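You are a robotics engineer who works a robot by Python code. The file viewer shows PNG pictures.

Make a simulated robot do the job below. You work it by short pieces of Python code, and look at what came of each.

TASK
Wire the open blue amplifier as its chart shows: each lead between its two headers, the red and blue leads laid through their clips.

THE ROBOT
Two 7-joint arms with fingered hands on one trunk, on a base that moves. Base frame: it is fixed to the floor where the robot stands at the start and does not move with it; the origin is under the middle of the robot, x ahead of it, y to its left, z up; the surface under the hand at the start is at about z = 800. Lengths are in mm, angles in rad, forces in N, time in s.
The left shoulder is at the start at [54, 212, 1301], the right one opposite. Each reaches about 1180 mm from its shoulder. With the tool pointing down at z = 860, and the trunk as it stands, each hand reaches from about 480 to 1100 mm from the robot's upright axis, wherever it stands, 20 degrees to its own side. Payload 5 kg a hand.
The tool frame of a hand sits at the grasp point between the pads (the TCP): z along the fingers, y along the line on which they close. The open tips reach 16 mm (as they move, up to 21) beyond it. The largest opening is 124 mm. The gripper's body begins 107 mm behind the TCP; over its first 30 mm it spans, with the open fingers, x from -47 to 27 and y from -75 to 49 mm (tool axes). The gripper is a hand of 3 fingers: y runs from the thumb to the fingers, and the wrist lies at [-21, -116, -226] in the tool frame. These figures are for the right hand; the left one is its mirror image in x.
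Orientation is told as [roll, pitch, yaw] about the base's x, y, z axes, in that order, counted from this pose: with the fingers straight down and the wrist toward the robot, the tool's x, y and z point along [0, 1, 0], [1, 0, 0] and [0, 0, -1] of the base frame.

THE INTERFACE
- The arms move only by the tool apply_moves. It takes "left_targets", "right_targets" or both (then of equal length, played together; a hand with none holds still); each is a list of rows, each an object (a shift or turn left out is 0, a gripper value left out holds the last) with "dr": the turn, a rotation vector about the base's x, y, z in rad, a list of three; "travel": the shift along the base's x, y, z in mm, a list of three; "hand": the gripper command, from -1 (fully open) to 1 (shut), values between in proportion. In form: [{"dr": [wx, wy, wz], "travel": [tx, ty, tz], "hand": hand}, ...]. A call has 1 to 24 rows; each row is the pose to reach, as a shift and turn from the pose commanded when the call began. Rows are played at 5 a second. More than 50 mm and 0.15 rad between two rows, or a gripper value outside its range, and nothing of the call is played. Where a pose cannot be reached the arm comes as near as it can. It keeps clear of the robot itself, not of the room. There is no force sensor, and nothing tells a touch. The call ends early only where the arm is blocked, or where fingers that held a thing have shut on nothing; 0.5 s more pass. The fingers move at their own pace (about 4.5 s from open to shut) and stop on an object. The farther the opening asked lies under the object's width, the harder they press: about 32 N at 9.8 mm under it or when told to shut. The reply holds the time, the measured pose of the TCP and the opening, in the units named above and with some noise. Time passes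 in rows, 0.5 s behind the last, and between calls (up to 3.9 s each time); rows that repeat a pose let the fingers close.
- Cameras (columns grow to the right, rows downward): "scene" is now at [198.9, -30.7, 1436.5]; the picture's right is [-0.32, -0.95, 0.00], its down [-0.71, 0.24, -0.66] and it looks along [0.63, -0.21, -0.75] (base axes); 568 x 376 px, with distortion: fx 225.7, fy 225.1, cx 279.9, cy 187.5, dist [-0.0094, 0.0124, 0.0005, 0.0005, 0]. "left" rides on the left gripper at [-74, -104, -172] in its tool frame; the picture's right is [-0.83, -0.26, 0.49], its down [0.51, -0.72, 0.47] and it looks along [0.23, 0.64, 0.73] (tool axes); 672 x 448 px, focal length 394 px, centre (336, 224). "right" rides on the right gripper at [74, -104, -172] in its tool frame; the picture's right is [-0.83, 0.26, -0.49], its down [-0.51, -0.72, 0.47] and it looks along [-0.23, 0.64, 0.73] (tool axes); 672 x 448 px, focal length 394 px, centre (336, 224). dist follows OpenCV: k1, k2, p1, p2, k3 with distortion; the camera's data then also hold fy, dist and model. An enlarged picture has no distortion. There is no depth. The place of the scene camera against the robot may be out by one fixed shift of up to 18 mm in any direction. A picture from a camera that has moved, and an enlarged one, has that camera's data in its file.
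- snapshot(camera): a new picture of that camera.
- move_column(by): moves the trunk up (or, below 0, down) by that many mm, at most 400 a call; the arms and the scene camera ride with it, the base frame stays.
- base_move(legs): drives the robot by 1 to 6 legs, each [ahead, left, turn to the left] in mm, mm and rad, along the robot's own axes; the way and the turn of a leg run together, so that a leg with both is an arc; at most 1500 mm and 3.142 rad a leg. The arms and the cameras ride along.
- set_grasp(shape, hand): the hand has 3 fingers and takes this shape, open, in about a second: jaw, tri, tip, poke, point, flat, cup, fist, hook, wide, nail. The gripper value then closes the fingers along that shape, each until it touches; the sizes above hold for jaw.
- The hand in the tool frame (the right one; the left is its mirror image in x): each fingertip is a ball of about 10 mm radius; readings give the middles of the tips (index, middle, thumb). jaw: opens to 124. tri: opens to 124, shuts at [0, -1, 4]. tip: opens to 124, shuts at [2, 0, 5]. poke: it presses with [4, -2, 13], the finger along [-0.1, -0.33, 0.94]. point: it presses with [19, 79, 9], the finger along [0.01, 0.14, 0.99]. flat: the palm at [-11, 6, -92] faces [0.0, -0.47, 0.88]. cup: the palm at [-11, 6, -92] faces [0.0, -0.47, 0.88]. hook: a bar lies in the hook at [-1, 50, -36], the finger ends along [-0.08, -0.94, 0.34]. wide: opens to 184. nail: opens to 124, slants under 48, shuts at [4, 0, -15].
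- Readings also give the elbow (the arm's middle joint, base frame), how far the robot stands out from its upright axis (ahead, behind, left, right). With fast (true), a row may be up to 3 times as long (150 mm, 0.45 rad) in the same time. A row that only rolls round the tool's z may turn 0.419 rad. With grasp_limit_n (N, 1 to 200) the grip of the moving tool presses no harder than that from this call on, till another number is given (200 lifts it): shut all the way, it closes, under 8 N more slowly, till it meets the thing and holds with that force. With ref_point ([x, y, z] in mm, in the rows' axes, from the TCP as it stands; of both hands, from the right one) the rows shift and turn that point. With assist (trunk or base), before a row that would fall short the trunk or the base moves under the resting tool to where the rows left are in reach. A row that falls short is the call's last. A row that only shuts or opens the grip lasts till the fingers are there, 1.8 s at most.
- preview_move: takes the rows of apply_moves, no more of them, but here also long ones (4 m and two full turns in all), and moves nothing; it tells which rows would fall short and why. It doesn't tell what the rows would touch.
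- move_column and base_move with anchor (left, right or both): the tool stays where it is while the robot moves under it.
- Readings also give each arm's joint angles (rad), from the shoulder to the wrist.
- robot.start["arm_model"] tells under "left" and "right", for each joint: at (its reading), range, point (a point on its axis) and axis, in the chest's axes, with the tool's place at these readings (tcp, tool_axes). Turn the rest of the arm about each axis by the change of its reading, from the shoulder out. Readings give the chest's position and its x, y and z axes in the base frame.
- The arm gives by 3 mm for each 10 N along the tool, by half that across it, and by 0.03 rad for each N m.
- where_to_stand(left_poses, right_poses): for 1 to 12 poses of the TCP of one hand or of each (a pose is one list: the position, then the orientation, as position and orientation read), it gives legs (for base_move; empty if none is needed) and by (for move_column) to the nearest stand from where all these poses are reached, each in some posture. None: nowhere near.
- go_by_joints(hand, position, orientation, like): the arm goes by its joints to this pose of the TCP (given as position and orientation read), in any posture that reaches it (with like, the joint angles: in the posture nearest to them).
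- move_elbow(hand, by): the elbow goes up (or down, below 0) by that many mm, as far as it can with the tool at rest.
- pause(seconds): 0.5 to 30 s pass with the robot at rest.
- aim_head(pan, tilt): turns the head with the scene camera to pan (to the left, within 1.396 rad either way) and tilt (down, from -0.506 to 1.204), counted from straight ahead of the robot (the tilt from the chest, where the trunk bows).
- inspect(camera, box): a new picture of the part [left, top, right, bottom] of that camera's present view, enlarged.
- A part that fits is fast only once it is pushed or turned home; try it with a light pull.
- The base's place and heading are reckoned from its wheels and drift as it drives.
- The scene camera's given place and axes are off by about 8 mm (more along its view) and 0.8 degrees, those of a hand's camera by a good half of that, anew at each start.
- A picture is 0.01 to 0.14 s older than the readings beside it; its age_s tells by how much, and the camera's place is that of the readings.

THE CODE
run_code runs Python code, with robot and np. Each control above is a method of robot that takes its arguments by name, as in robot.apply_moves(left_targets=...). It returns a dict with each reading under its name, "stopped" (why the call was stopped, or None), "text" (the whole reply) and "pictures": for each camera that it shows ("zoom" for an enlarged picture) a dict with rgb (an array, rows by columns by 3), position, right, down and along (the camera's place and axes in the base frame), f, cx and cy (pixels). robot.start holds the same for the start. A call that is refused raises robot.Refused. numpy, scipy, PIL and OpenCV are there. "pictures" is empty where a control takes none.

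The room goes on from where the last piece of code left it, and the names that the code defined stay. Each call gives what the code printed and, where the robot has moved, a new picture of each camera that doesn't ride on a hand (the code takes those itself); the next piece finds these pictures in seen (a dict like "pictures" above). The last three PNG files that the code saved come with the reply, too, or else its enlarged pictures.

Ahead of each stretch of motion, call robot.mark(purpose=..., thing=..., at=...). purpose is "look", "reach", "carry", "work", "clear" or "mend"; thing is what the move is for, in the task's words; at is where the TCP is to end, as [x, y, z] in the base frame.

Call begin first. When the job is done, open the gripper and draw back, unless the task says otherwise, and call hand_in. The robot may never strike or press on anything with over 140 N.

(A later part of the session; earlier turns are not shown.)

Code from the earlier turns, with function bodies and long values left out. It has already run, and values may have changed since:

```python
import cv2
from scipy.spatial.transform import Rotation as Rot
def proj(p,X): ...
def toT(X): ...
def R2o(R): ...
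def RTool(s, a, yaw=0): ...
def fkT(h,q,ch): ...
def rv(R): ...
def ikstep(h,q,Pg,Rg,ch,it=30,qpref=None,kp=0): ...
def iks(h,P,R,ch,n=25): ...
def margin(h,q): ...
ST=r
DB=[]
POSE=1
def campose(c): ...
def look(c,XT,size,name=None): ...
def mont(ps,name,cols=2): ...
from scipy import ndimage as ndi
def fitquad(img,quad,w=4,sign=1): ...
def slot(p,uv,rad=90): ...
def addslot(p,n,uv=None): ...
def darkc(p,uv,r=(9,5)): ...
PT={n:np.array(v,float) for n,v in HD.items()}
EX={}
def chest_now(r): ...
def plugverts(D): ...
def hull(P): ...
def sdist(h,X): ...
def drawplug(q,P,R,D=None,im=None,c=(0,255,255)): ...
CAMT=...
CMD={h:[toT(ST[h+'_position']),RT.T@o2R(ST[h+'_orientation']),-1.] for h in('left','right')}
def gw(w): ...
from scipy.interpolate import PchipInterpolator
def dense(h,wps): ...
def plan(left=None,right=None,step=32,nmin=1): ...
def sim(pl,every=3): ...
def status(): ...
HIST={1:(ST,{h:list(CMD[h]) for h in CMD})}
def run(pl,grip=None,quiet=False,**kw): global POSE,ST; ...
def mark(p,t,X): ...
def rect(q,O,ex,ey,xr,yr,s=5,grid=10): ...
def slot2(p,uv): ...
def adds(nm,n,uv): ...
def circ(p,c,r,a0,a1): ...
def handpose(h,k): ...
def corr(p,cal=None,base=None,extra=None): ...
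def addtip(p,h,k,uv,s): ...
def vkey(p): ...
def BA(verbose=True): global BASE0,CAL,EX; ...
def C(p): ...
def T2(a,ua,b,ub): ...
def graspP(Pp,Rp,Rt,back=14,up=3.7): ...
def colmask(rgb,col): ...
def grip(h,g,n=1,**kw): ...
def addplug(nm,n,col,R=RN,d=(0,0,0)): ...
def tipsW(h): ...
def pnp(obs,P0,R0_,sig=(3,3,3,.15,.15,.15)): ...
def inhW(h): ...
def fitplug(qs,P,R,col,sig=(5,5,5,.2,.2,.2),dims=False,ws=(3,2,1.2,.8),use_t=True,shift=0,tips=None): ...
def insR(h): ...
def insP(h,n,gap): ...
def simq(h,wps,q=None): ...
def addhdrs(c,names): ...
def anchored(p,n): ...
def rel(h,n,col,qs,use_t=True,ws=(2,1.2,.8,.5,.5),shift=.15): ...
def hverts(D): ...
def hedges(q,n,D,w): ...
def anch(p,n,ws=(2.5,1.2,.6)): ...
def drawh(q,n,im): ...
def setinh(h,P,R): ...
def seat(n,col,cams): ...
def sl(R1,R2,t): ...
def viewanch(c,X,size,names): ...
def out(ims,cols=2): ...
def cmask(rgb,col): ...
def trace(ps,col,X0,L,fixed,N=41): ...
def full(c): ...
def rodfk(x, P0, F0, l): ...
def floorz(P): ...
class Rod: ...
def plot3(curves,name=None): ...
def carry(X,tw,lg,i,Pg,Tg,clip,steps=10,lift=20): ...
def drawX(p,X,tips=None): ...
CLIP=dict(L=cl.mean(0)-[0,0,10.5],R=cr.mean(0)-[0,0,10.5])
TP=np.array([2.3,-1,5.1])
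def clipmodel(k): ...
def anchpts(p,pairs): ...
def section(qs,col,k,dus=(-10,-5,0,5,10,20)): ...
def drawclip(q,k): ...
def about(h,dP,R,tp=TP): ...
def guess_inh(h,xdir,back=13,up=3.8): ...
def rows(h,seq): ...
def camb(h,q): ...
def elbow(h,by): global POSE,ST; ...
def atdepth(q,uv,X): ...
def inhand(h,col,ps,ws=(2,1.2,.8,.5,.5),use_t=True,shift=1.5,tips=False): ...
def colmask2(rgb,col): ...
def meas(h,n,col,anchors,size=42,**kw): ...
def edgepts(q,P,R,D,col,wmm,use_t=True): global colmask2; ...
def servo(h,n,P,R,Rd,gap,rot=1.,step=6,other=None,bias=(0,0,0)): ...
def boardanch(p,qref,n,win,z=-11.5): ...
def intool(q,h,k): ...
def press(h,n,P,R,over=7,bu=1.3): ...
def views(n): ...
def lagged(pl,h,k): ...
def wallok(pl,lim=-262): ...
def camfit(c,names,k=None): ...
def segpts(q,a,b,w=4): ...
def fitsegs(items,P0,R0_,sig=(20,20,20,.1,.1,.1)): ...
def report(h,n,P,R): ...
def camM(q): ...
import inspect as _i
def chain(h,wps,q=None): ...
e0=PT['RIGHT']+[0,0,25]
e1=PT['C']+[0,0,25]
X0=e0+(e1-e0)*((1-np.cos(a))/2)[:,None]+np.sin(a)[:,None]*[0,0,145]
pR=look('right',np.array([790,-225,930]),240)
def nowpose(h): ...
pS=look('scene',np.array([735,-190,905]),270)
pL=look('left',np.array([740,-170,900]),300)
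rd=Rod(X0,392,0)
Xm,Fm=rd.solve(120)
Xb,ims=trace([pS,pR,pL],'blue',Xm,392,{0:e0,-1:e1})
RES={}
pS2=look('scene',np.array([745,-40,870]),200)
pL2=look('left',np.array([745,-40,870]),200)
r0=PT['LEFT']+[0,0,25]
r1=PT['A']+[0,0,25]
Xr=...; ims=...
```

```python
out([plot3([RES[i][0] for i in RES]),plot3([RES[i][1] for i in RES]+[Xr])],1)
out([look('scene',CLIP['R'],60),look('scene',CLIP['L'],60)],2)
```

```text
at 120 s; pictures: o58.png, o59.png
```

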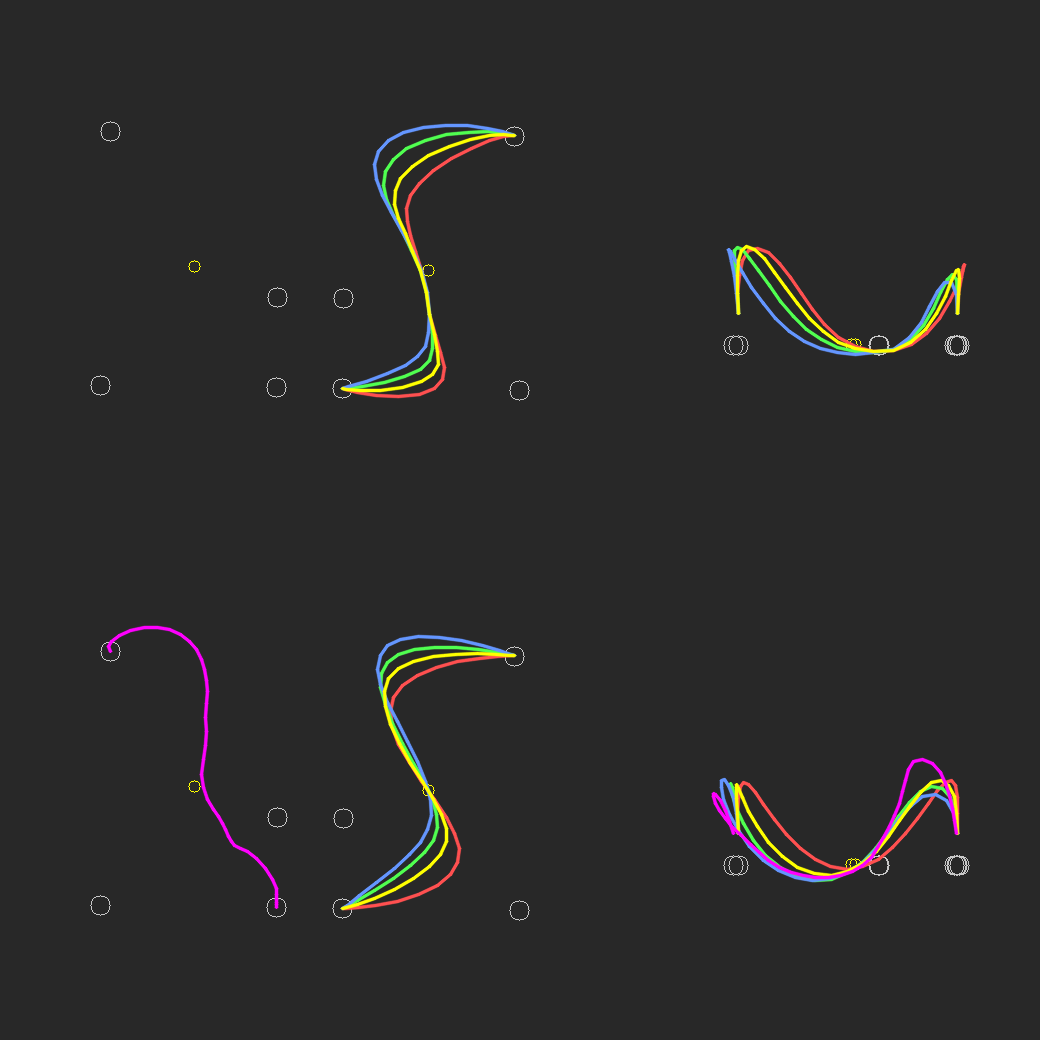

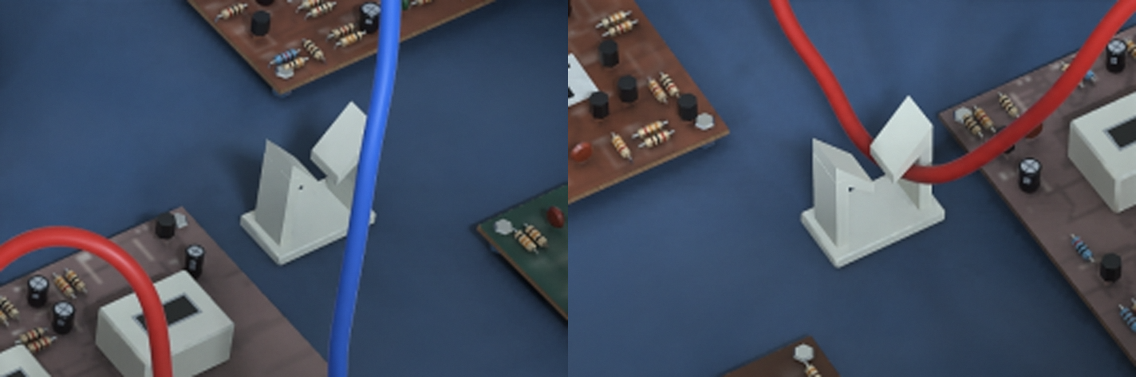

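```python
def at_s(X,s):
    d=np.r_[0,np.cumsum(np.linalg.norm(np.diff(X,axis=0),axis=1))];f=PchipInterpolator(d,X);T=f(s-12)-f(s+12);return f(s),T/np.linalg.norm(T)
Pc,Tc=at_s(Xb,228);print(Pc,Tc,np.degrees(np.arctan2(Tc[1],Tc[0])),np.degrees(np.arcsin(Tc[2])))
print(TP)
for yw in(-30,-20,-10):
    Rg=RTool(-1,30,yw);Gc=Pc-Rg@TP
    q=simq('right',[(Gc-35*Rg[:,2],Rg),(Gc,Rg)])
Rk=RTool(-1,12,0)
q=simq('right',[(Gc-35*Rg[:,2],Rg),(Gc,Rg),(CLIP['R']+[-23,0,-7.5]-Rk@TP,Rk)])
Rk=RTool(-1,12,-10)
q=simq('right',[(Gc-35*Rg[:,2],Rg),(Gc,Rg),(CLIP['R']+[-23,0,-7.5]-Rk@TP,Rk)])
```

```text
[ 728.97  -182.54   988.613] [ 0.784 -0.496  0.373] -32.312296543393416 21.897822420997016
[ 2.3 -1.   5.1]
True min elbow v -181 margin 0.0 cam-bulb 169 q [ 0.77 -0.06 -0.01  1.99 -0.91 -1.95  1.54] el [351.  56. 876.] j6 [ 669.  -15. 1176.] cam [ 758.  -80. 1178.]
True min elbow v -181 margin 0.0 cam-bulb 169 q [ 0.74  0.05 -0.05  2.06 -0.72 -1.94  1.49] el [325.   9. 868.] j6 [ 641.  -28. 1176.] cam [ 739.  -77. 1178.]
True min elbow v -181 margin 0.0 cam-bulb 169 q [ 0.71  0.2  -0.1   2.11 -0.48 -1.93  1.5 ] el [295. -57. 870.] j6 [ 615.  -46. 1176.] cam [ 721.  -77. 1178.]
True min elbow v -181 margin 0.0 cam-bulb 169 q [ 0.6   0.26 -0.12  1.89 -0.35 -1.81  1.39] el [244. -72. 858.] j6 [ 645.  -81. 1045.] cam [ 750.  -93. 1013.]
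True min elbow v -181 margin 0.0 cam-bulb 169 q [ 0.64  0.21 -0.11  1.85 -0.45 -1.9   1.49] el [265. -53. 858.] j6 [ 666.  -71. 1045.] cam [ 767. -101. 1013.]
at 120 s; pictures: none, as the robot has not moved
```

```python
Rg=RTool(-1,37,-14);Gc=Pc-Rg@TP
q=simq('right',[(Gc-32*Rg[:,2],Rg)])
pl=plan(right=[(Gc-32*Rg[:,2]+[10,-12,22],sl(CMD['right'][1],Rg,.8)),(Gc-32*Rg[:,2],Rg)])
print(min(np.linalg.norm(Xb-(P+R@[0,s*20,5]),axis=1).min() for P,R in pl['right'] for s in(-1,1)))
if wallok(pl):
    mark('reach','blue lead',Gc);run(pl)
pS=look('scene',np.array([735,-190,920]),270);pR=look('right',Pc+[0,0,-30],230)
Xb2,ims=trace([pS,pR],'blue',Xb,392,{0:e0,-1:e1});print(at_s(Xb2,228));out(ims+[full('right')])
```

```text
True min elbow v -180 margin 0.09 cam-bulb 170 q [ 0.67  0.19 -0.1   2.2  -0.55 -1.92  1.58] el [281. -48. 862.] j6 [ 585.  -28. 1184.] cam [ 687.  -66. 1199.]
35.423258745436236
min v elbow, wrist [-181. -229.]
left P [774.5 216.9 848. ] err [ 2.7  0.9 -2.5] [-1.  2. -2.] w 29.2 q [ 1.01  0.39 -0.55  1.46  1.39 -1.65 -0.61] el [537. 588. 957.] j6 [ 888.  332. 1044.] tips [-1.8, 25.8, 6.3] [0.5, -27.0, 4.4]
right P [ 706.3 -178.8 1017.6] err [ 1.  -1.2  0.7] [ 0. -3. -2.] w 21.6 q [ 0.68  0.2  -0.11  2.2  -0.54 -1.92  1.6 ] el [283. -51. 865.] j6 [ 586.  -28. 1184.] tips [1.9, 19.7, 4.5] [0.1, -20.9, 3.9]
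t 122.6 chest [ 154.  284. 1308.] POSE 66
len 391.616772476251
(array([ 733.68 , -185.009,  989.034]), array([ 0.747, -0.504,  0.434]))
at 123 s; pictures: scene, o60.png
```

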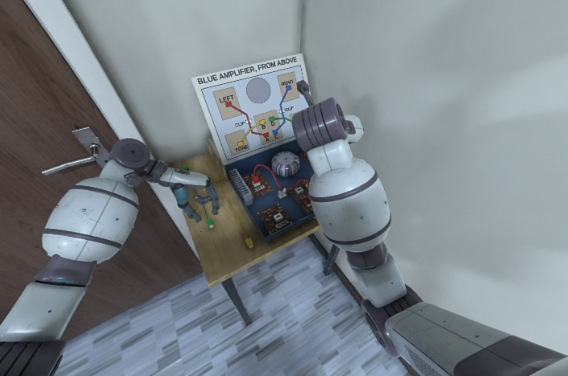

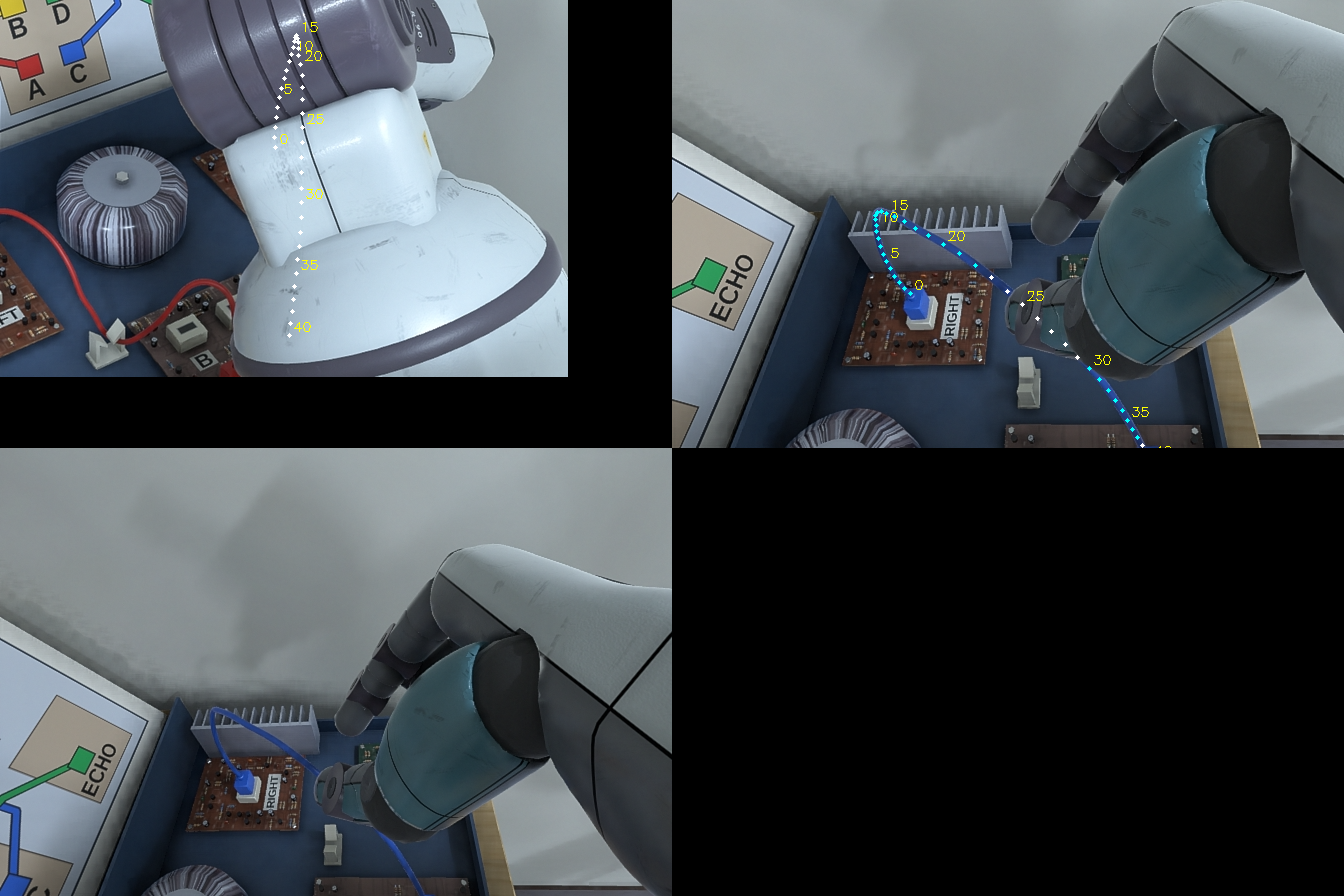

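```python
old=[z for z in DB if z['pose']==65]
print([(z['cam'],round(z['f'])) for z in old])
pS0=[z for z in old if z['cam']=='scene'][2];pR0=[z for z in old if z['cam']=='right'][0]
pR1=look('right',Pc+[10,0,0],110)
Xb2,ims=trace([pS0,pR0,pR,pR1],'blue',Xb,392,{0:e0,-1:e1});print(at_s(Xb2,228));print(Xb2[16:30].round(1));out(ims)
```

```text
[('left', 634), ('scene', 882), ('scene', 1193), ('right', 596), ('scene', 1084), ('left', 634), ('scene', 1435), ('left', 815), ('scene', 3570), ('scene', 3570), ('scene', 3570), ('scene', 3570)]
len 384.6193306430989
(array([ 730.991, -184.762,  982.919]), array([ 0.701, -0.45 ,  0.553]))
[[ 789.9 -225.2  989.7]
 [ 782.4 -219.6  991.7]
 [ 774.6 -214.1  992.9]
 [ 766.7 -208.6  993.7]
 [ 758.8 -203.3  994.2]
 [ 750.9 -197.9  993.2]
 [ 743.1 -192.9  990.6]
 [ 735.8 -188.1  986.6]
 [ 729.1 -183.5  981.3]
 [ 722.6 -179.7  975.4]
 [ 716.2 -176.5  968.9]
 [ 710.5 -173.4  961.9]
 [ 705.1 -170.3  954.6]
 [ 700.  -167.   947.1]]
at 123 s; pictures: o61.png
```

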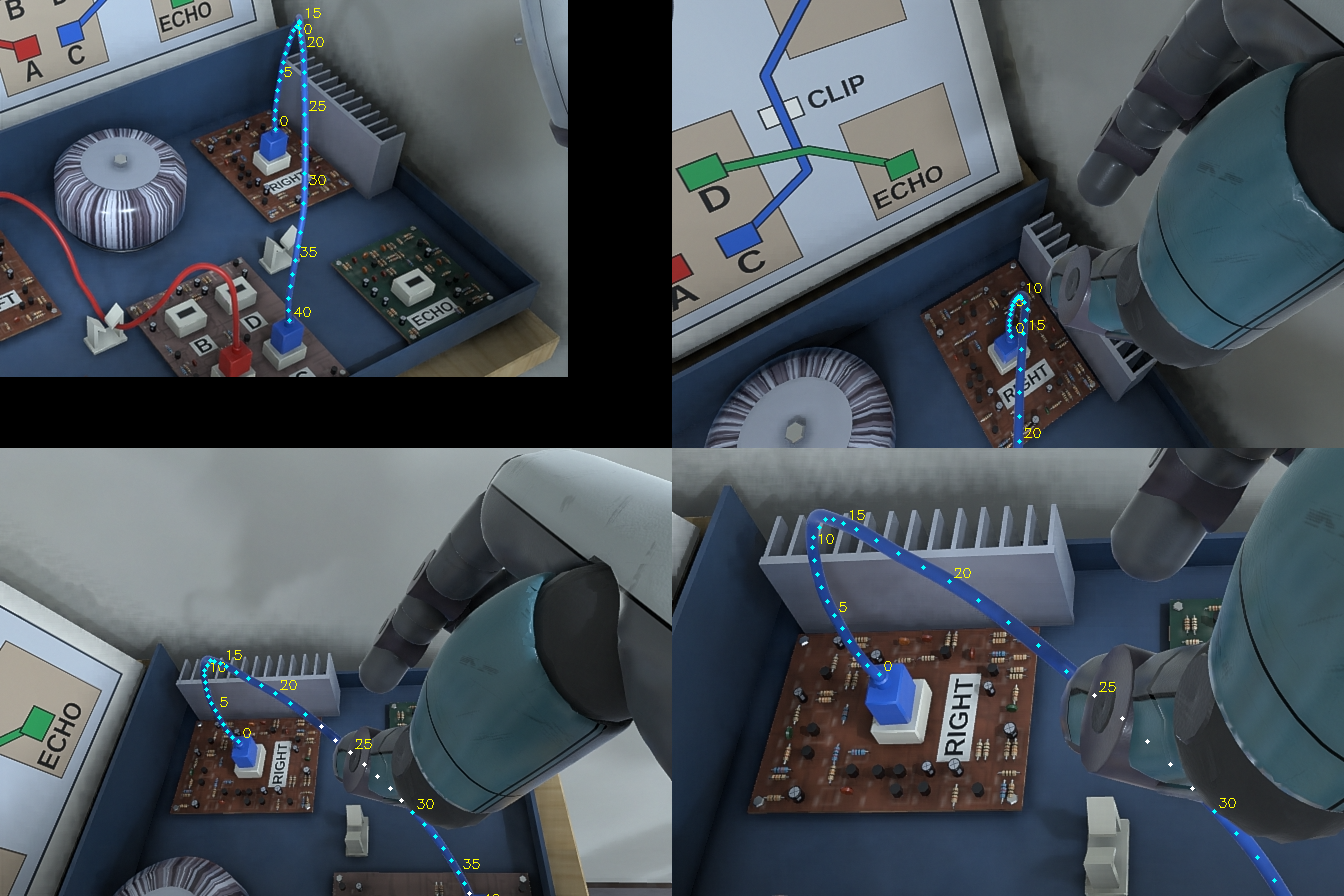

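```python
Pc,Tc=at_s(Xb2,222);print(Pc,Tc)
Rg=RTool(-1,39,-18);Gc=Pc-Rg@TP-[0.3,-0.3,1.2]
run(plan(right=[(Gc,Rg)],step=12,nmin=4),grip={'right':gw(16)})
pR2=look('right',Pc,70);q=C(pR2);im=q['rgb'].copy()
for uv in proj(q,Xb2):cv2.circle(im,(int(uv[0]),int(uv[1])),2,(0,255,255),-1)
Ph,Rh=handpose('right',POSE)
for X in [Ph+Rh@TP]+list(tipsW('right')):
    uv=proj(q,X);cv2.circle(im,(int(uv[0]),int(uv[1])),3,(255,255,0),-1)
out([im,pR2])
```

```text
[ 735.145 -187.65   986.162] [ 0.729 -0.48   0.487]
left P [774.6 216.9 848.1] err [ 2.8  0.9 -2.4] [-0. -2. -0.] w 29.2 q [ 1.01  0.39 -0.55  1.46  1.39 -1.65 -0.61] el [537. 588. 957.] j6 [ 888.  332. 1044.] tips [-1.8, 25.8, 6.3] [0.5, -27.0, 4.4]
right P [ 729.  -187.5  986.7] err [-0.8 -0.7 -0.8] [ 1. -3. -0.] w 14.2 q [ 0.66  0.17 -0.12  2.1  -0.6  -1.84  1.7 ] el [282. -36. 857.] j6 [ 614.  -28. 1149.] tips [1.1, 17.1, 4.8] [0.0, -16.7, 2.9]
t 123.8 chest [ 154.  284. 1308.] POSE 67
at 124 s; pictures: scene, o62.png
```

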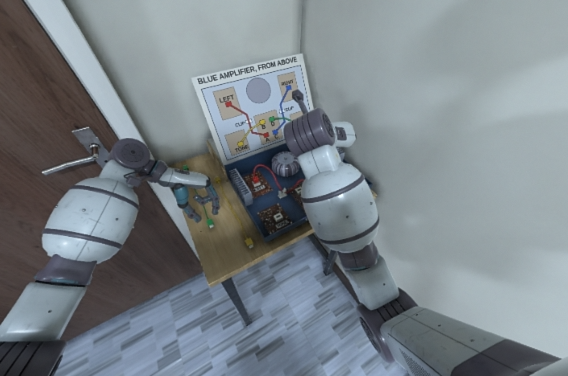

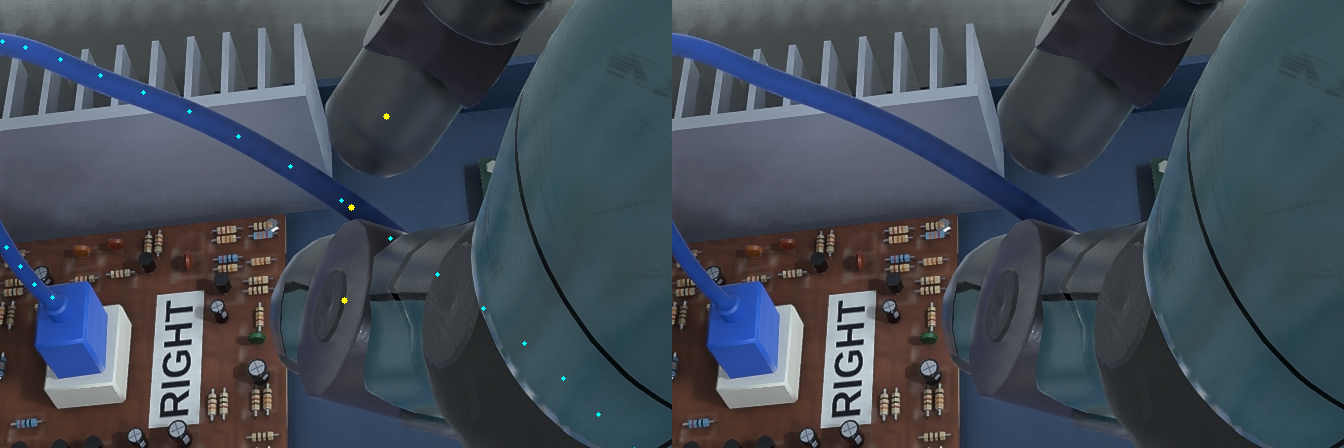

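```python
grip('right',1.0,2,grasp_limit_n=10)
pR2=look('right',Pc,70);q=C(pR2);im=q['rgb'].copy()
for uv in proj(q,Xb2):cv2.circle(im,(int(uv[0]),int(uv[1])),2,(0,255,255),-1)
Ph,Rh=handpose('right',POSE)
for X in [Ph+Rh@TP]+list(tipsW('right')):
    uv=proj(q,X);cv2.circle(im,(int(uv[0]),int(uv[1])),3,(255,255,0),-1)
out([im,pR2]);print(ST['text'][:600])
```

```text
left P [774.5 216.9 848.1] err [ 2.7  0.9 -2.4] [-0. -2. -0.] w 29.2 q [ 1.01  0.39 -0.55  1.46  1.39 -1.65 -0.61] el [537. 588. 957.] j6 [ 888.  332. 1044.] tips [-1.8, 25.8, 6.3] [0.5, -27.0, 4.4]
right P [ 728.6 -187.5  986.8] err [-1.2 -0.8 -0.7] [ 1. -3.  2.] w 0.1 q [ 0.66  0.17 -0.12  2.11 -0.6  -1.84  1.7 ] el [282. -36. 857.] j6 [ 614.  -27. 1149.] tips [3.5, 7.8, 5.2] [-0.1, -9.4, 4.9]
t 125.1 chest [ 154.  284. 1308.] POSE 68
t: 125.1
left_position: [802.7, -51.4, 848.1]
left_orientation: [-0.434, 0.0, -1.908]
left_width: 29.2
left_shape: tip
left_fingertips: [[-1.8, 25.8, 6.3], [13.0, -4.0, -57.1], [0.5, -27.0, 4.4]]
left_joint angles: [1.007, 0.393, -0.553, 1.456, 1.388, -1.646, -0.611]
left_elbow: [701.4, 377.5, 956.7]
right_position: [625.6, -417.9, 986.8]
right_orientation: [0.683, 0.002, -2.22]
right_width: 0.1
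right_shape: tip
right_fingertips: [[3.5, 7.8, 5.2], [-13.5, -4.2, -57.8], [-0.1, -9.4, 4.9]]
right_joint angles: [0.663, 0.171, -0.119, 2.107, -0.595, -1.841, 1.696]
right_elbow: [254.5, -127.3, 857.2
at 125 s; pictures: scene, o63.png
```

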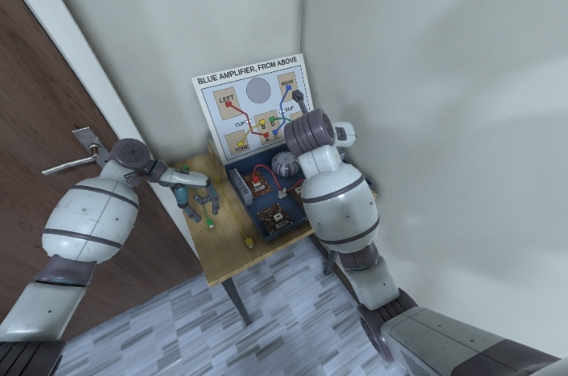

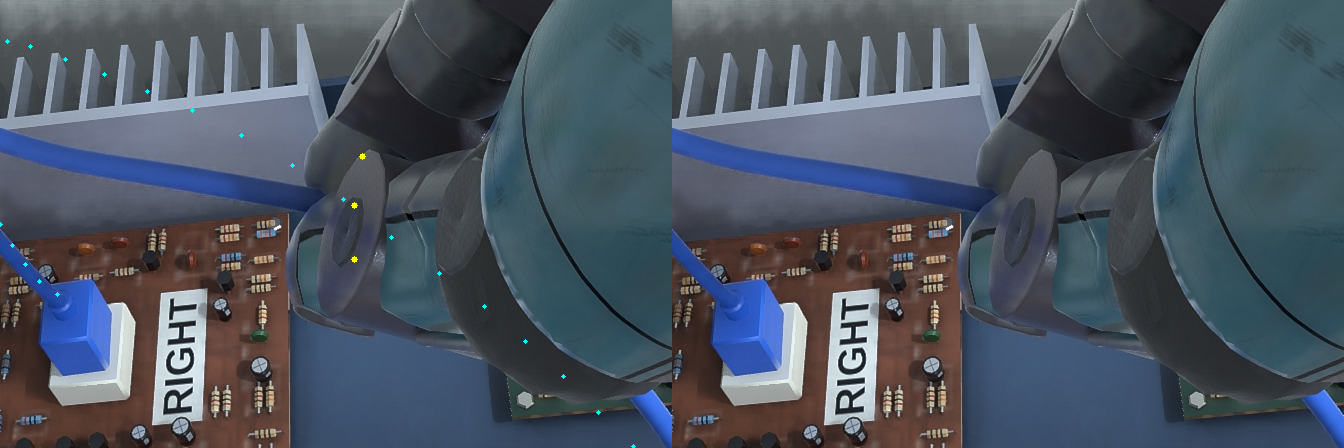

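```python
for k,(s,c) in HIST.items():
    if s['right_width']<3: print(k,s['right_width'],s['right_fingertips'][0],s['right_fingertips'][2],c['right'][0].round(1),(c['right'][0]+c['right'][1]@TP-CLIP['L']).round(1),np.degrees(np.arctan2(c['right'][1][0,1],-c['right'][1][1,1])).round(1),np.degrees(np.arccos(-c['right'][1][2,2])).round(1))
for tl,yw in((12,-15),(12,-22),(12,-30),(6,-22)):
    Rk=RTool(-1,tl,yw);q=simq('right',[(CLIP['R']+[-21,0,22]-Rk@TP,Rk)]);q=simq('right',[(CLIP['R']+[-21,0,-8]-Rk@TP,Rk)])
Rk=RTool(-1,12,-20)
pl=plan(right=[(np.array([724,-196,930])-RTool(-1,27,-10)@TP,RTool(-1,27,-10)),(CLIP['R']+[-22,-1,22]-Rk@TP,Rk)],step=20);sim(pl,2)
```

```text
33 0.0 [4.1, 7.5, 6.2] [0.6, -9.7, 4.1] [ 807.1 -123.5  895.6] [ 68.6 -81.3  59.6] 22.0 20.0
34 0.0 [2.4, 8.0, 5.5] [-0.2, -8.1, 3.9] [718.5 -42.1 856. ] [-20.  -0.  20.] 22.0 20.0
35 0.0 [2.4, 8.0, 5.5] [-0.2, -8.1, 3.9] [716.5 -46.2 829. ] [-22.5  -4.3  -7.5] 22.0 12.0
36 0.0 [4.1, 7.1, 6.5] [0.6, -7.7, 4.7] [714.7 -41.7 829.9] [-23.5  -1.3  -6.5] -5.0 14.0
37 0.0 [4.9, 7.3, 6.2] [0.6, -7.7, 4.7] [714.7 -49.7 833.9] [-23.5  -9.3  -2.5] -5.0 14.0
68 0.1 [3.5, 7.8, 5.2] [-0.1, -9.4, 4.9] [ 729.8 -186.8  987.5] [  -6.9 -147.6  153. ] -18.0 39.0
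True min elbow v -48 margin 0.02 cam-bulb 179 q [ 0.69  0.19 -0.11  1.85 -0.5  -1.99  1.51] el [289. -48. 865.] j6 [ 679.  -67. 1075.] cam [ 777. -105. 1042.]
True min elbow v -43 margin 0.07 cam-bulb 182 q [ 0.66  0.18 -0.11  1.82 -0.5  -1.93  1.54] el [278. -43. 859.] j6 [ 679.  -67. 1045.] cam [ 777. -105. 1012.]
True min elbow v -37 margin 0.0 cam-bulb 178 q [ 0.71  0.1  -0.05  1.81 -0.63 -2.01  1.52] el [309. -11. 864.] j6 [ 695.  -63. 1075.] cam [ 788. -113. 1042.]
True min elbow v -37 margin 0.02 cam-bulb 180 q [ 0.69  0.14 -0.1   1.78 -0.56 -1.99  1.61] el [293. -29. 862.] j6 [ 695.  -63. 1045.] cam [ 788. -113. 1012.]
True min elbow v -36 margin 0.0 cam-bulb 179 q [ 0.74 -0.01  0.03  1.76 -0.78 -2.01  1.54] el [334.  34. 868.] j6 [ 714.  -61. 1075.] cam [ 799. -124. 1042.]
True min elbow v -35 margin 0.0 cam-bulb 179 q [ 0.72  0.05 -0.03  1.73 -0.69 -2.01  1.64] el [316.   9. 863.] j6 [ 714.  -61. 1045.] cam [ 799. -124. 1012.]
True min elbow v -38 margin 0.0 cam-bulb 176 q [ 0.76 -0.    0.04  1.75 -0.76 -2.01  1.36] el [339.  28. 872.] j6 [ 717.  -72. 1081.] cam [ 806. -120. 1038.]
True min elbow v -37 margin 0.0 cam-bulb 178 q [ 0.73  0.06 -0.02  1.72 -0.66 -2.01  1.46] el [321.   3. 867.] j6 [ 717.  -72. 1051.] cam [ 806. -120. 1008.]
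right 9
  1 ok [ 725. -191.  968.] [ 0.65  0.19 -0.1   2.09 -0.54 -1.85  1.64] el [274. -46. 859.] j6 [ 615.  -41. 1141.] cam [ 717.  -81. 1152.]
  3 ok [ 720. -196.  935.] [ 0.64  0.22 -0.09  2.05 -0.45 -1.86  1.54] el [265. -58. 860.] j6 [ 620.  -60. 1125.] cam [ 725.  -91. 1122.]
  5 ok [ 716. -197.  900.] [ 0.67  0.2  -0.1   1.96 -0.49 -1.95  1.54] el [280. -51. 863.] j6 [ 651.  -61. 1105.] cam [ 752. -100. 1087.]
  7 ok [ 714. -197.  866.] [ 0.7   0.16 -0.09  1.85 -0.55 -2.01  1.54] el [296. -37. 865.] j6 [ 682.  -64. 1081.] cam [ 778. -109. 1051.]
  8 ok [ 714. -197.  858.] [ 0.7   0.13 -0.08  1.82 -0.58 -2.01  1.52] el [302. -26. 864.] j6 [ 690.  -65. 1075.] cam [ 784. -112. 1042.]
every row is in reach
right fingertips at the last pose, as now bent (base frame): [[609.0, -430.0, 854.0], [591.0, -403.0, 915.0], [614.0, -416.0, 855.0]]
at 125 s; pictures: scene
```

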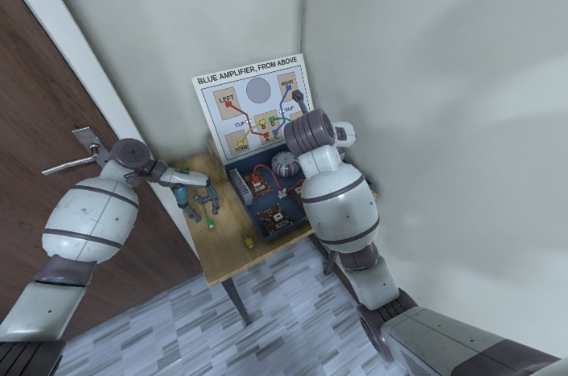

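```python
Rk=RTool(-1,15,-20)
pl=plan(right=[(np.array([724,-196,930])-RTool(-1,27,-12)@TP,RTool(-1,27,-12)),(CLIP['R']+[-22,1,20]-Rk@TP,Rk)],step=18)
mark('carry','blue lead',CLIP['R']+[-22,1,-7.5]-Rk@TP);run(pl)
out([full('right'),look('right',CLIP['R']+[0,0,10],80),look('left',CLIP['R']+[0,0,5],100),look('scene',CLIP['R']+[0,0,10],120)])
```

```text
left P [774.6 216.9 848.2] err [ 2.8  0.9 -2.3] [-0. -2. -0.] w 29.2 q [ 1.01  0.39 -0.55  1.46  1.39 -1.65 -0.61] el [537. 588. 957.] j6 [ 888.  332. 1045.] tips [-1.8, 25.8, 6.3] [0.5, -27.0, 4.4]
right P [ 712.6 -196.4  856.4] err [-0.9 -1.5  0.1] [ 2. -3. -2.] w 0.1 q [ 0.68  0.16 -0.1   1.85 -0.54 -1.99  1.6 ] el [289. -36. 862.] j6 [ 677.  -60. 1069.] tips [2.9, 6.8, 6.5] [-1.0, -7.8, 5.4]
t 127.6 chest [ 154.  284. 1307.] POSE 69
at 128 s; pictures: scene, o64.png
```

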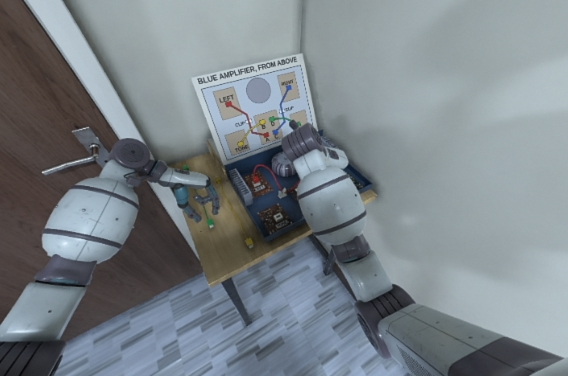

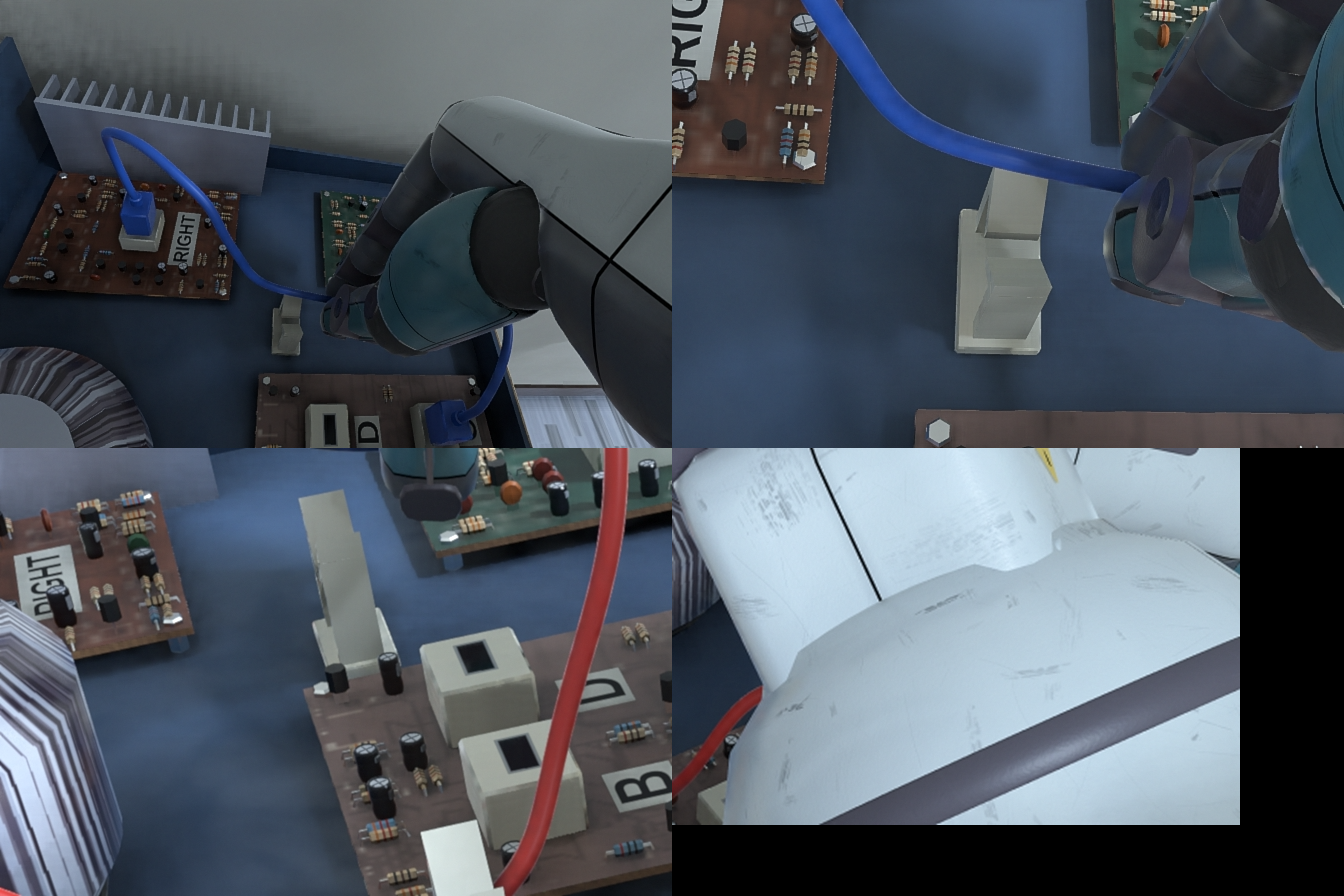

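```python
ims=camfit('right',['D','RIGHT']);ims2=camfit('left',['D','B','TONE'])
pr=look('right',CLIP['R']+[0,0,10],60);q=C(pr);pl_=look('left',CLIP['R']+[0,0,0],70)
def cabray(q,col,k,dus,zs):
    m=ndi.binary_closing(cmask(q['rgb'],col),iterations=2);d=ndi.gaussian_filter(ndi.distance_transform_edt(m),1.5);V=np.arange(-25,25,.1)
    for du in dus:
        o=[]
        for z in zs:
            uv=proj(q,CLIP[k]+np.stack([V*0+du,V,V*0+z],-1))-.5;s=ndi.map_coordinates(d,[uv[:,1],uv[:,0]],order=1);o.append((z,round(V[s.argmax()],1)))
        print(du,o,round(s.max(),1))
cabray(q,'blue','R',(-14,-10,-5,0,5,10,20),(16,20,24))
Ph,Rh=handpose('right',POSE);print(Ph+Rh@TP-CLIP['R'])
out([drawclip(q,'R'),drawclip(C(pl_),'R')])
```

```text
camfit right [ 0.26 -1.82  0.02  0.87 -0.16 -0.09] [101, 110]
camfit left [ 0.68 -1.36 -0.4   0.54  0.8  -0.14] [112, 112, 145]
-14 [(16, np.float64(-25.0)), (20, np.float64(-25.0)), (24, np.float64(0.7))] 0.0
-10 [(16, np.float64(-25.0)), (20, np.float64(-25.0)), (24, np.float64(-25.0))] 0.0
-5 [(16, np.float64(-8.5)), (20, np.float64(-3.7)), (24, np.float64(-1.4))] 1.7
0 [(16, np.float64(-7.1)), (20, np.float64(-4.8)), (24, np.float64(-2.6))] 3.9
5 [(16, np.float64(-9.0)), (20, np.float64(-6.9)), (24, np.float64(-4.8))] 12.8
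10 [(16, np.float64(-10.2)), (20, np.float64(-8.0)), (24, np.float64(-5.9))] 13.5
20 [(16, np.float64(-14.0)), (20, np.float64(-11.7)), (24, np.float64(-9.4))] 14.7
[-22.398   0.242  20.355]
at 128 s; pictures: o65.png
```

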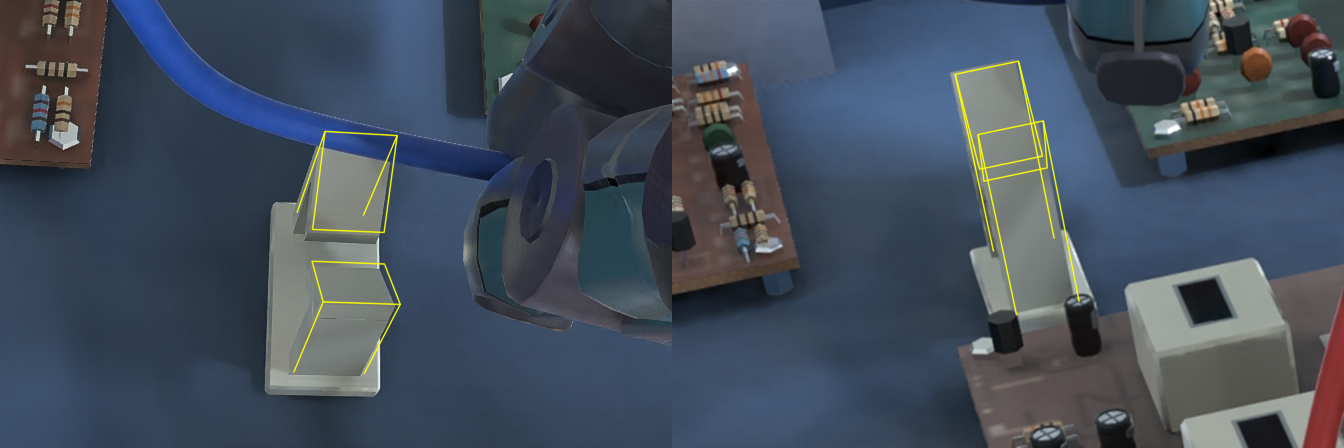

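```python
ql=C(pl_)
qr=anchpts(pr,[(CLIP['R']+[5,-2.3,0],(307,233)),(CLIP['R']+[-5,-2.3,0],(379,236))])
def ray(q,uv):
    d=q['along']+(uv[0]-q['cx'])/q['f']*q['right']+(uv[1]-q['cy'])/q['f']*q['down'];return d/np.linalg.norm(d)
for uv in[(490,161),(440,154),(390,146),(350,139),(310,130),(260,115),(215,92)]:
    for z in(16,18,20,22):
        d=ray(qr,uv);X=qr['position']+d*(832+z-qr['position'][2])/d[2];print((X-CLIP['R']).round(1),proj(ql,X-2*np.array([0,-.36,.93])).round(),end=' | ')
    print()
out([cv2.resize(pl_['rgb'][:60,150:450],None,fx=4,fy=4,interpolation=cv2.INTER_CUBIC)],1)
```

```text
shift [-0.72  0.49]
[-17.4  -6.7  16. ] [426.  34.] | [-16.8  -5.7  18. ] [421.  23.] | [-16.3  -4.7  20. ] [416.  12.] | [-15.8  -3.7  22. ] [411.   1.] | 
[-10.5  -7.3  16. ] [381.  41.] | [-10.   -6.4  18. ] [377.  30.] | [-9.6 -5.4 20. ] [372.  19.] | [-9.1 -4.4 22. ] [368.   8.] | 
[-3.7 -8.2 16. ] [337.  49.] | [-3.3 -7.2 18. ] [333.  37.] | [-2.9 -6.2 20. ] [328.  26.] | [-2.5 -5.2 22. ] [324.  15.] | 
[ 1.7 -8.9 16. ] [302.  54.] | [ 2.  -7.9 18. ] [298.  43.] | [ 2.4 -6.9 20. ] [294.  32.] | [ 2.7 -5.9 22. ] [289.  20.] | 
[ 7.  -9.9 16. ] [267.  59.] | [ 7.3 -8.9 18. ] [263.  48.] | [ 7.6 -7.9 20. ] [259.  36.] | [ 7.9 -6.9 22. ] [255.  25.] | 
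[ 13.7 -11.8  16. ] [223.  63.] | [ 13.9 -10.7  18. ] [219.  52.] | [14.1 -9.7 20. ] [215.  41.] | [14.3 -8.7 22. ] [211.  29.] | 
[ 19.7 -14.8  16. ] [181.  64.] | [ 19.8 -13.7  18. ] [178.  53.] | [ 20.  -12.7  20. ] [175.  42.] | [ 20.2 -11.6  22. ] [171.  30.] |
at 128 s; pictures: o66.png
```

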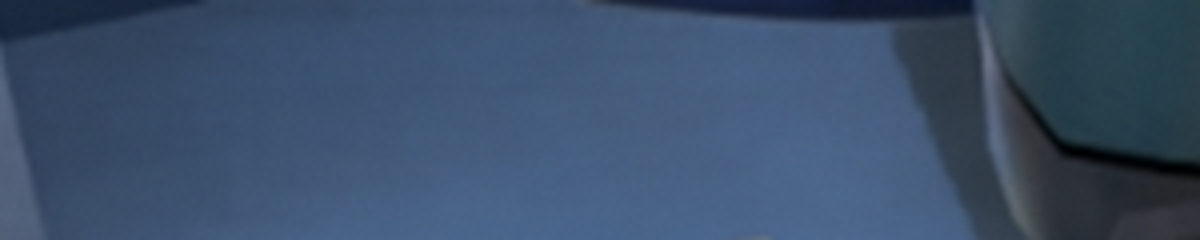

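```python
Rk2=Rot.from_rotvec([np.radians(4),0,0]).as_matrix()@Rot.from_rotvec([0,np.radians(8),0]).as_matrix()@CMD['right'][1]
print(CMD['right'][1].round(2),Rk2.round(2),Rk2@[-21,-116,-226])
pl=plan(right=[(CLIP['R']+[-21.5,4.8,6]-Rk2@TP,Rk2),(CLIP['R']+[-21.5,5,-7]-Rk2@TP,Rk2)],step=7);sim(pl)
mark('work','blue lead',pl['right'][-1][0]);run(pl)
pr=look('right',CLIP['R']+[0,0,0],60);pl_=look('left',CLIP['R']+[0,0,0],70)
out([pr,pl_,drawclip(C(pr),'R'),full('right')])
```

```text
[[ 0.91 -0.34  0.24]
 [-0.33 -0.94 -0.09]
 [ 0.26 -0.   -0.97]] [[ 0.93 -0.34  0.11]
 [-0.34 -0.94 -0.02]
 [ 0.11 -0.02 -0.99]] [ -4.393 120.579 224.531]
right 9
  2 ok [ 714. -193.  854.] [ 0.7   0.13 -0.08  1.82 -0.58 -2.01  1.53] el [302. -23. 863.] j6 [ 691.  -63. 1071.] cam [ 785. -109. 1038.]
  5 ok [ 715. -192.  845.] [ 0.73  0.06 -0.01  1.77 -0.65 -2.01  1.42] el [320.   5. 866.] j6 [ 707.  -69. 1068.] cam [ 798. -114. 1027.]
  8 ok [ 715. -191.  830.] [ 0.72  0.05 -0.    1.74 -0.65 -1.99  1.43] el [317.   9. 864.] j6 [ 710.  -71. 1054.] cam [ 801. -115. 1011.]
every row is in reach
right fingertips at the last pose, as now bent (base frame): [[610.0, -424.0, 825.0], [597.0, -403.0, 900.0], [617.0, -411.0, 826.0]]
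left P [774.6 216.9 848.2] err [ 2.8  0.9 -2.3] [-0. -2. -0.] w 29.2 q [ 1.01  0.39 -0.55  1.46  1.39 -1.65 -0.61] el [537. 588. 957.] j6 [ 888.  333. 1045.] tips [-1.8, 25.8, 6.3] [0.5, -27.0, 4.4]
right P [ 715.4 -191.2  829.8] err [0.7 0.  0. ] [-2.  1.  1.] w 0.1 q [ 0.72  0.05 -0.01  1.74 -0.65 -1.99  1.43] el [315.   5. 863.] j6 [ 710.  -69. 1054.] tips [2.9, 6.8, 6.5] [-1.0, -7.8, 5.4]
t 129.7 chest [ 154.  284. 1307.] POSE 70
at 130 s; pictures: scene, o67.png
```

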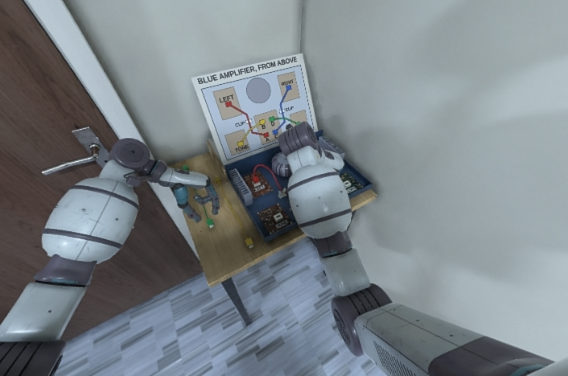

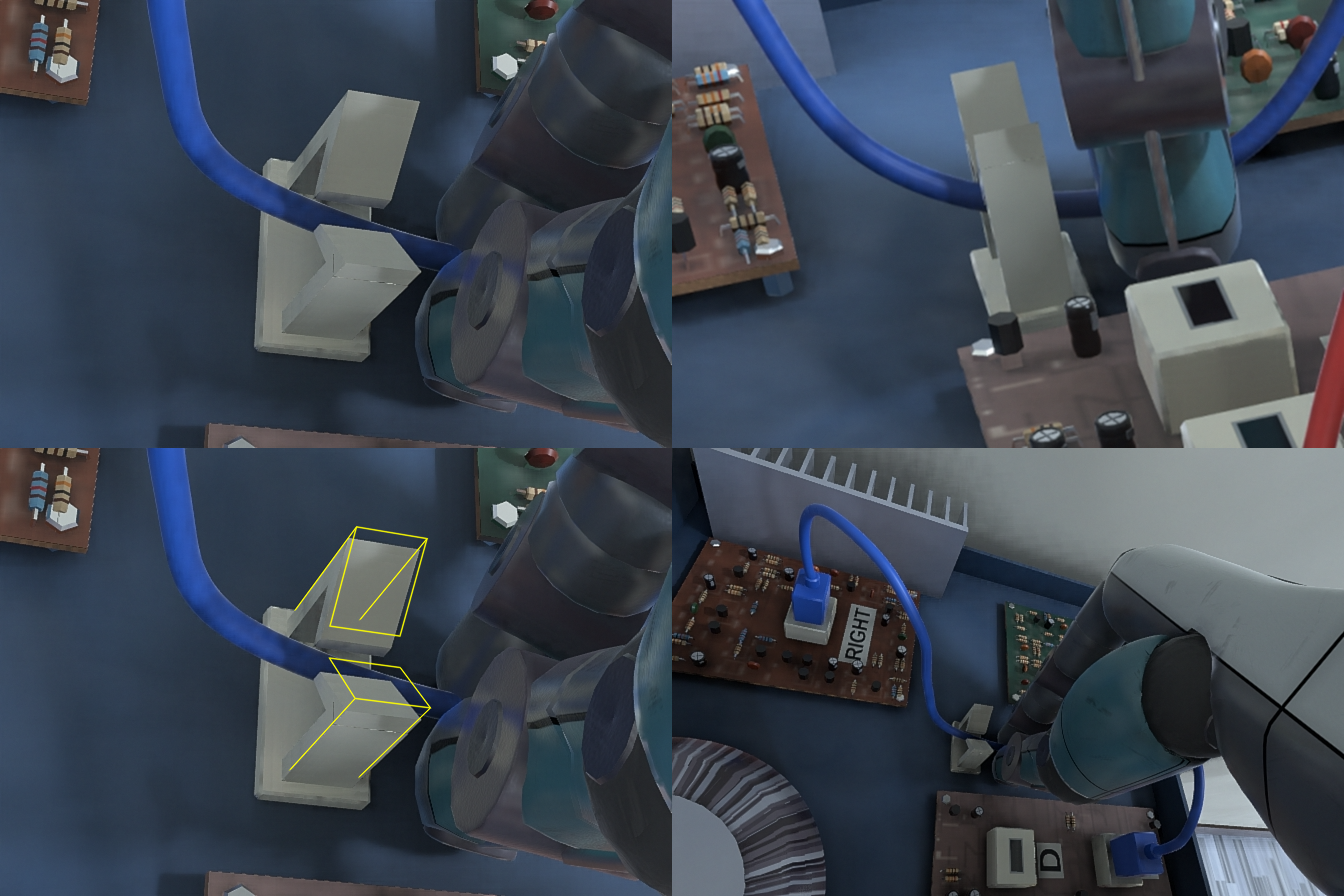

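```python
EX[('left',POSE)]=EX[('left',POSE-1)]
qr=anchpts(pr,[(CLIP['R']+[5,-2.3,0],(315,195)),(CLIP['R']+[-5,-2.3,0],(386,205))]);ql=C(pl_)
def colcen(q,x,y0,y1):
    im=q['rgb'][y0:y1,x].astype(float);m=(im[:,2]>1.9*im[:,1])&(im[:,2]>2.4*im[:,0]);ys=np.nonzero(m)[0];return (y0+ys.min(),y0+ys.max()) if len(ys) else None
curveL=np.array([(180,140),(230,175),(270,189),(300,195),(395,204),(420,203)])
for uv in[(445,256),(410,244),(350,224),(310,213),(280,202),(240,181),(205,152)]:
    d=ray(qr,uv);zs=np.arange(-15,15,.1);X=qr['position']+d*((832+zs-qr['position'][2])/d[2])[:,None];u=proj(ql,X);e=abs(u[:,1]-np.interp(u[:,0],*curveL.T));print((X[e.argmin()]-CLIP['R']).round(1))
pf=full('right');pf['cam']='right';pf['pose']=POSE
Xi=np.array([e0,[826,-252,890],[805,-243,905],[780,-225,880],[762,-205,840],CLIP['R']+[0,0,-5],[717,-194,825],[690,-195,835],[668,-185,865],[658,-160,885],[660,-141,872],e1])
Xh,ims=trace([pf,look('left',CLIP['R'],250)],'blue',Xi,392,{0:e0,-1:e1});print(Xh[::2].round().tolist())
r=Rod(Xh,392,0);j=12
res=[]
for j in(12,13):
    Pq,F=r.solve(85,lambda P,F:[((P[:,j]+P[:,j+1])/2-CLIP['R']-[0,0,-2])*.05]);print(j,'T',F[j][:,0].round(2),'force dir',((Pq[j]+Pq[j+1])/2-CLIP['R']-[0,0,-2]).round(2));res.append(Pq)
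out(ims);out([plot3([Xh]+res)],1)
```

```text
shift [-1.94  2.28]
[-17.1   0.5  -8.6]
[-11.4  -0.3  -7.7]
[-1.9 -1.4 -5.8]
[ 4.5 -1.4 -3.9]
[ 9.2 -1.8 -2.4]
[15.5 -2.7  0.6]
[21.7 -3.4  6.2]
len 386.6337150390875
[[829.0, -254.0, 856.0], [830.0, -247.0, 874.0], [829.0, -241.0, 892.0], [826.0, -231.0, 909.0], [821.0, -219.0, 923.0], [810.0, -205.0, 929.0], [795.0, -194.0, 925.0], [785.0, -188.0, 910.0], [778.0, -185.0, 892.0], [773.0, -181.0, 874.0], [767.0, -171.0, 858.0], [764.0, -156.0, 848.0], [762.0, -137.0, 847.0], [758.0, -121.0, 857.0], [750.0, -115.0, 872.0], [737.0, -118.0, 887.0], [721.0, -127.0, 894.0], [703.0, -133.0, 893.0], [687.0, -138.0, 884.0], [674.0, -140.0, 870.0], [660.0, -139.0, 856.0]]
12 T [ 0.21  0.96 -0.18] force dir [ 0.26  0.16 -0.41]
13 T [0.24 0.97 0.1 ] force dir [ 0.36 -0.25 -0.42]
at 130 s; pictures: o68.png, o69.png
```

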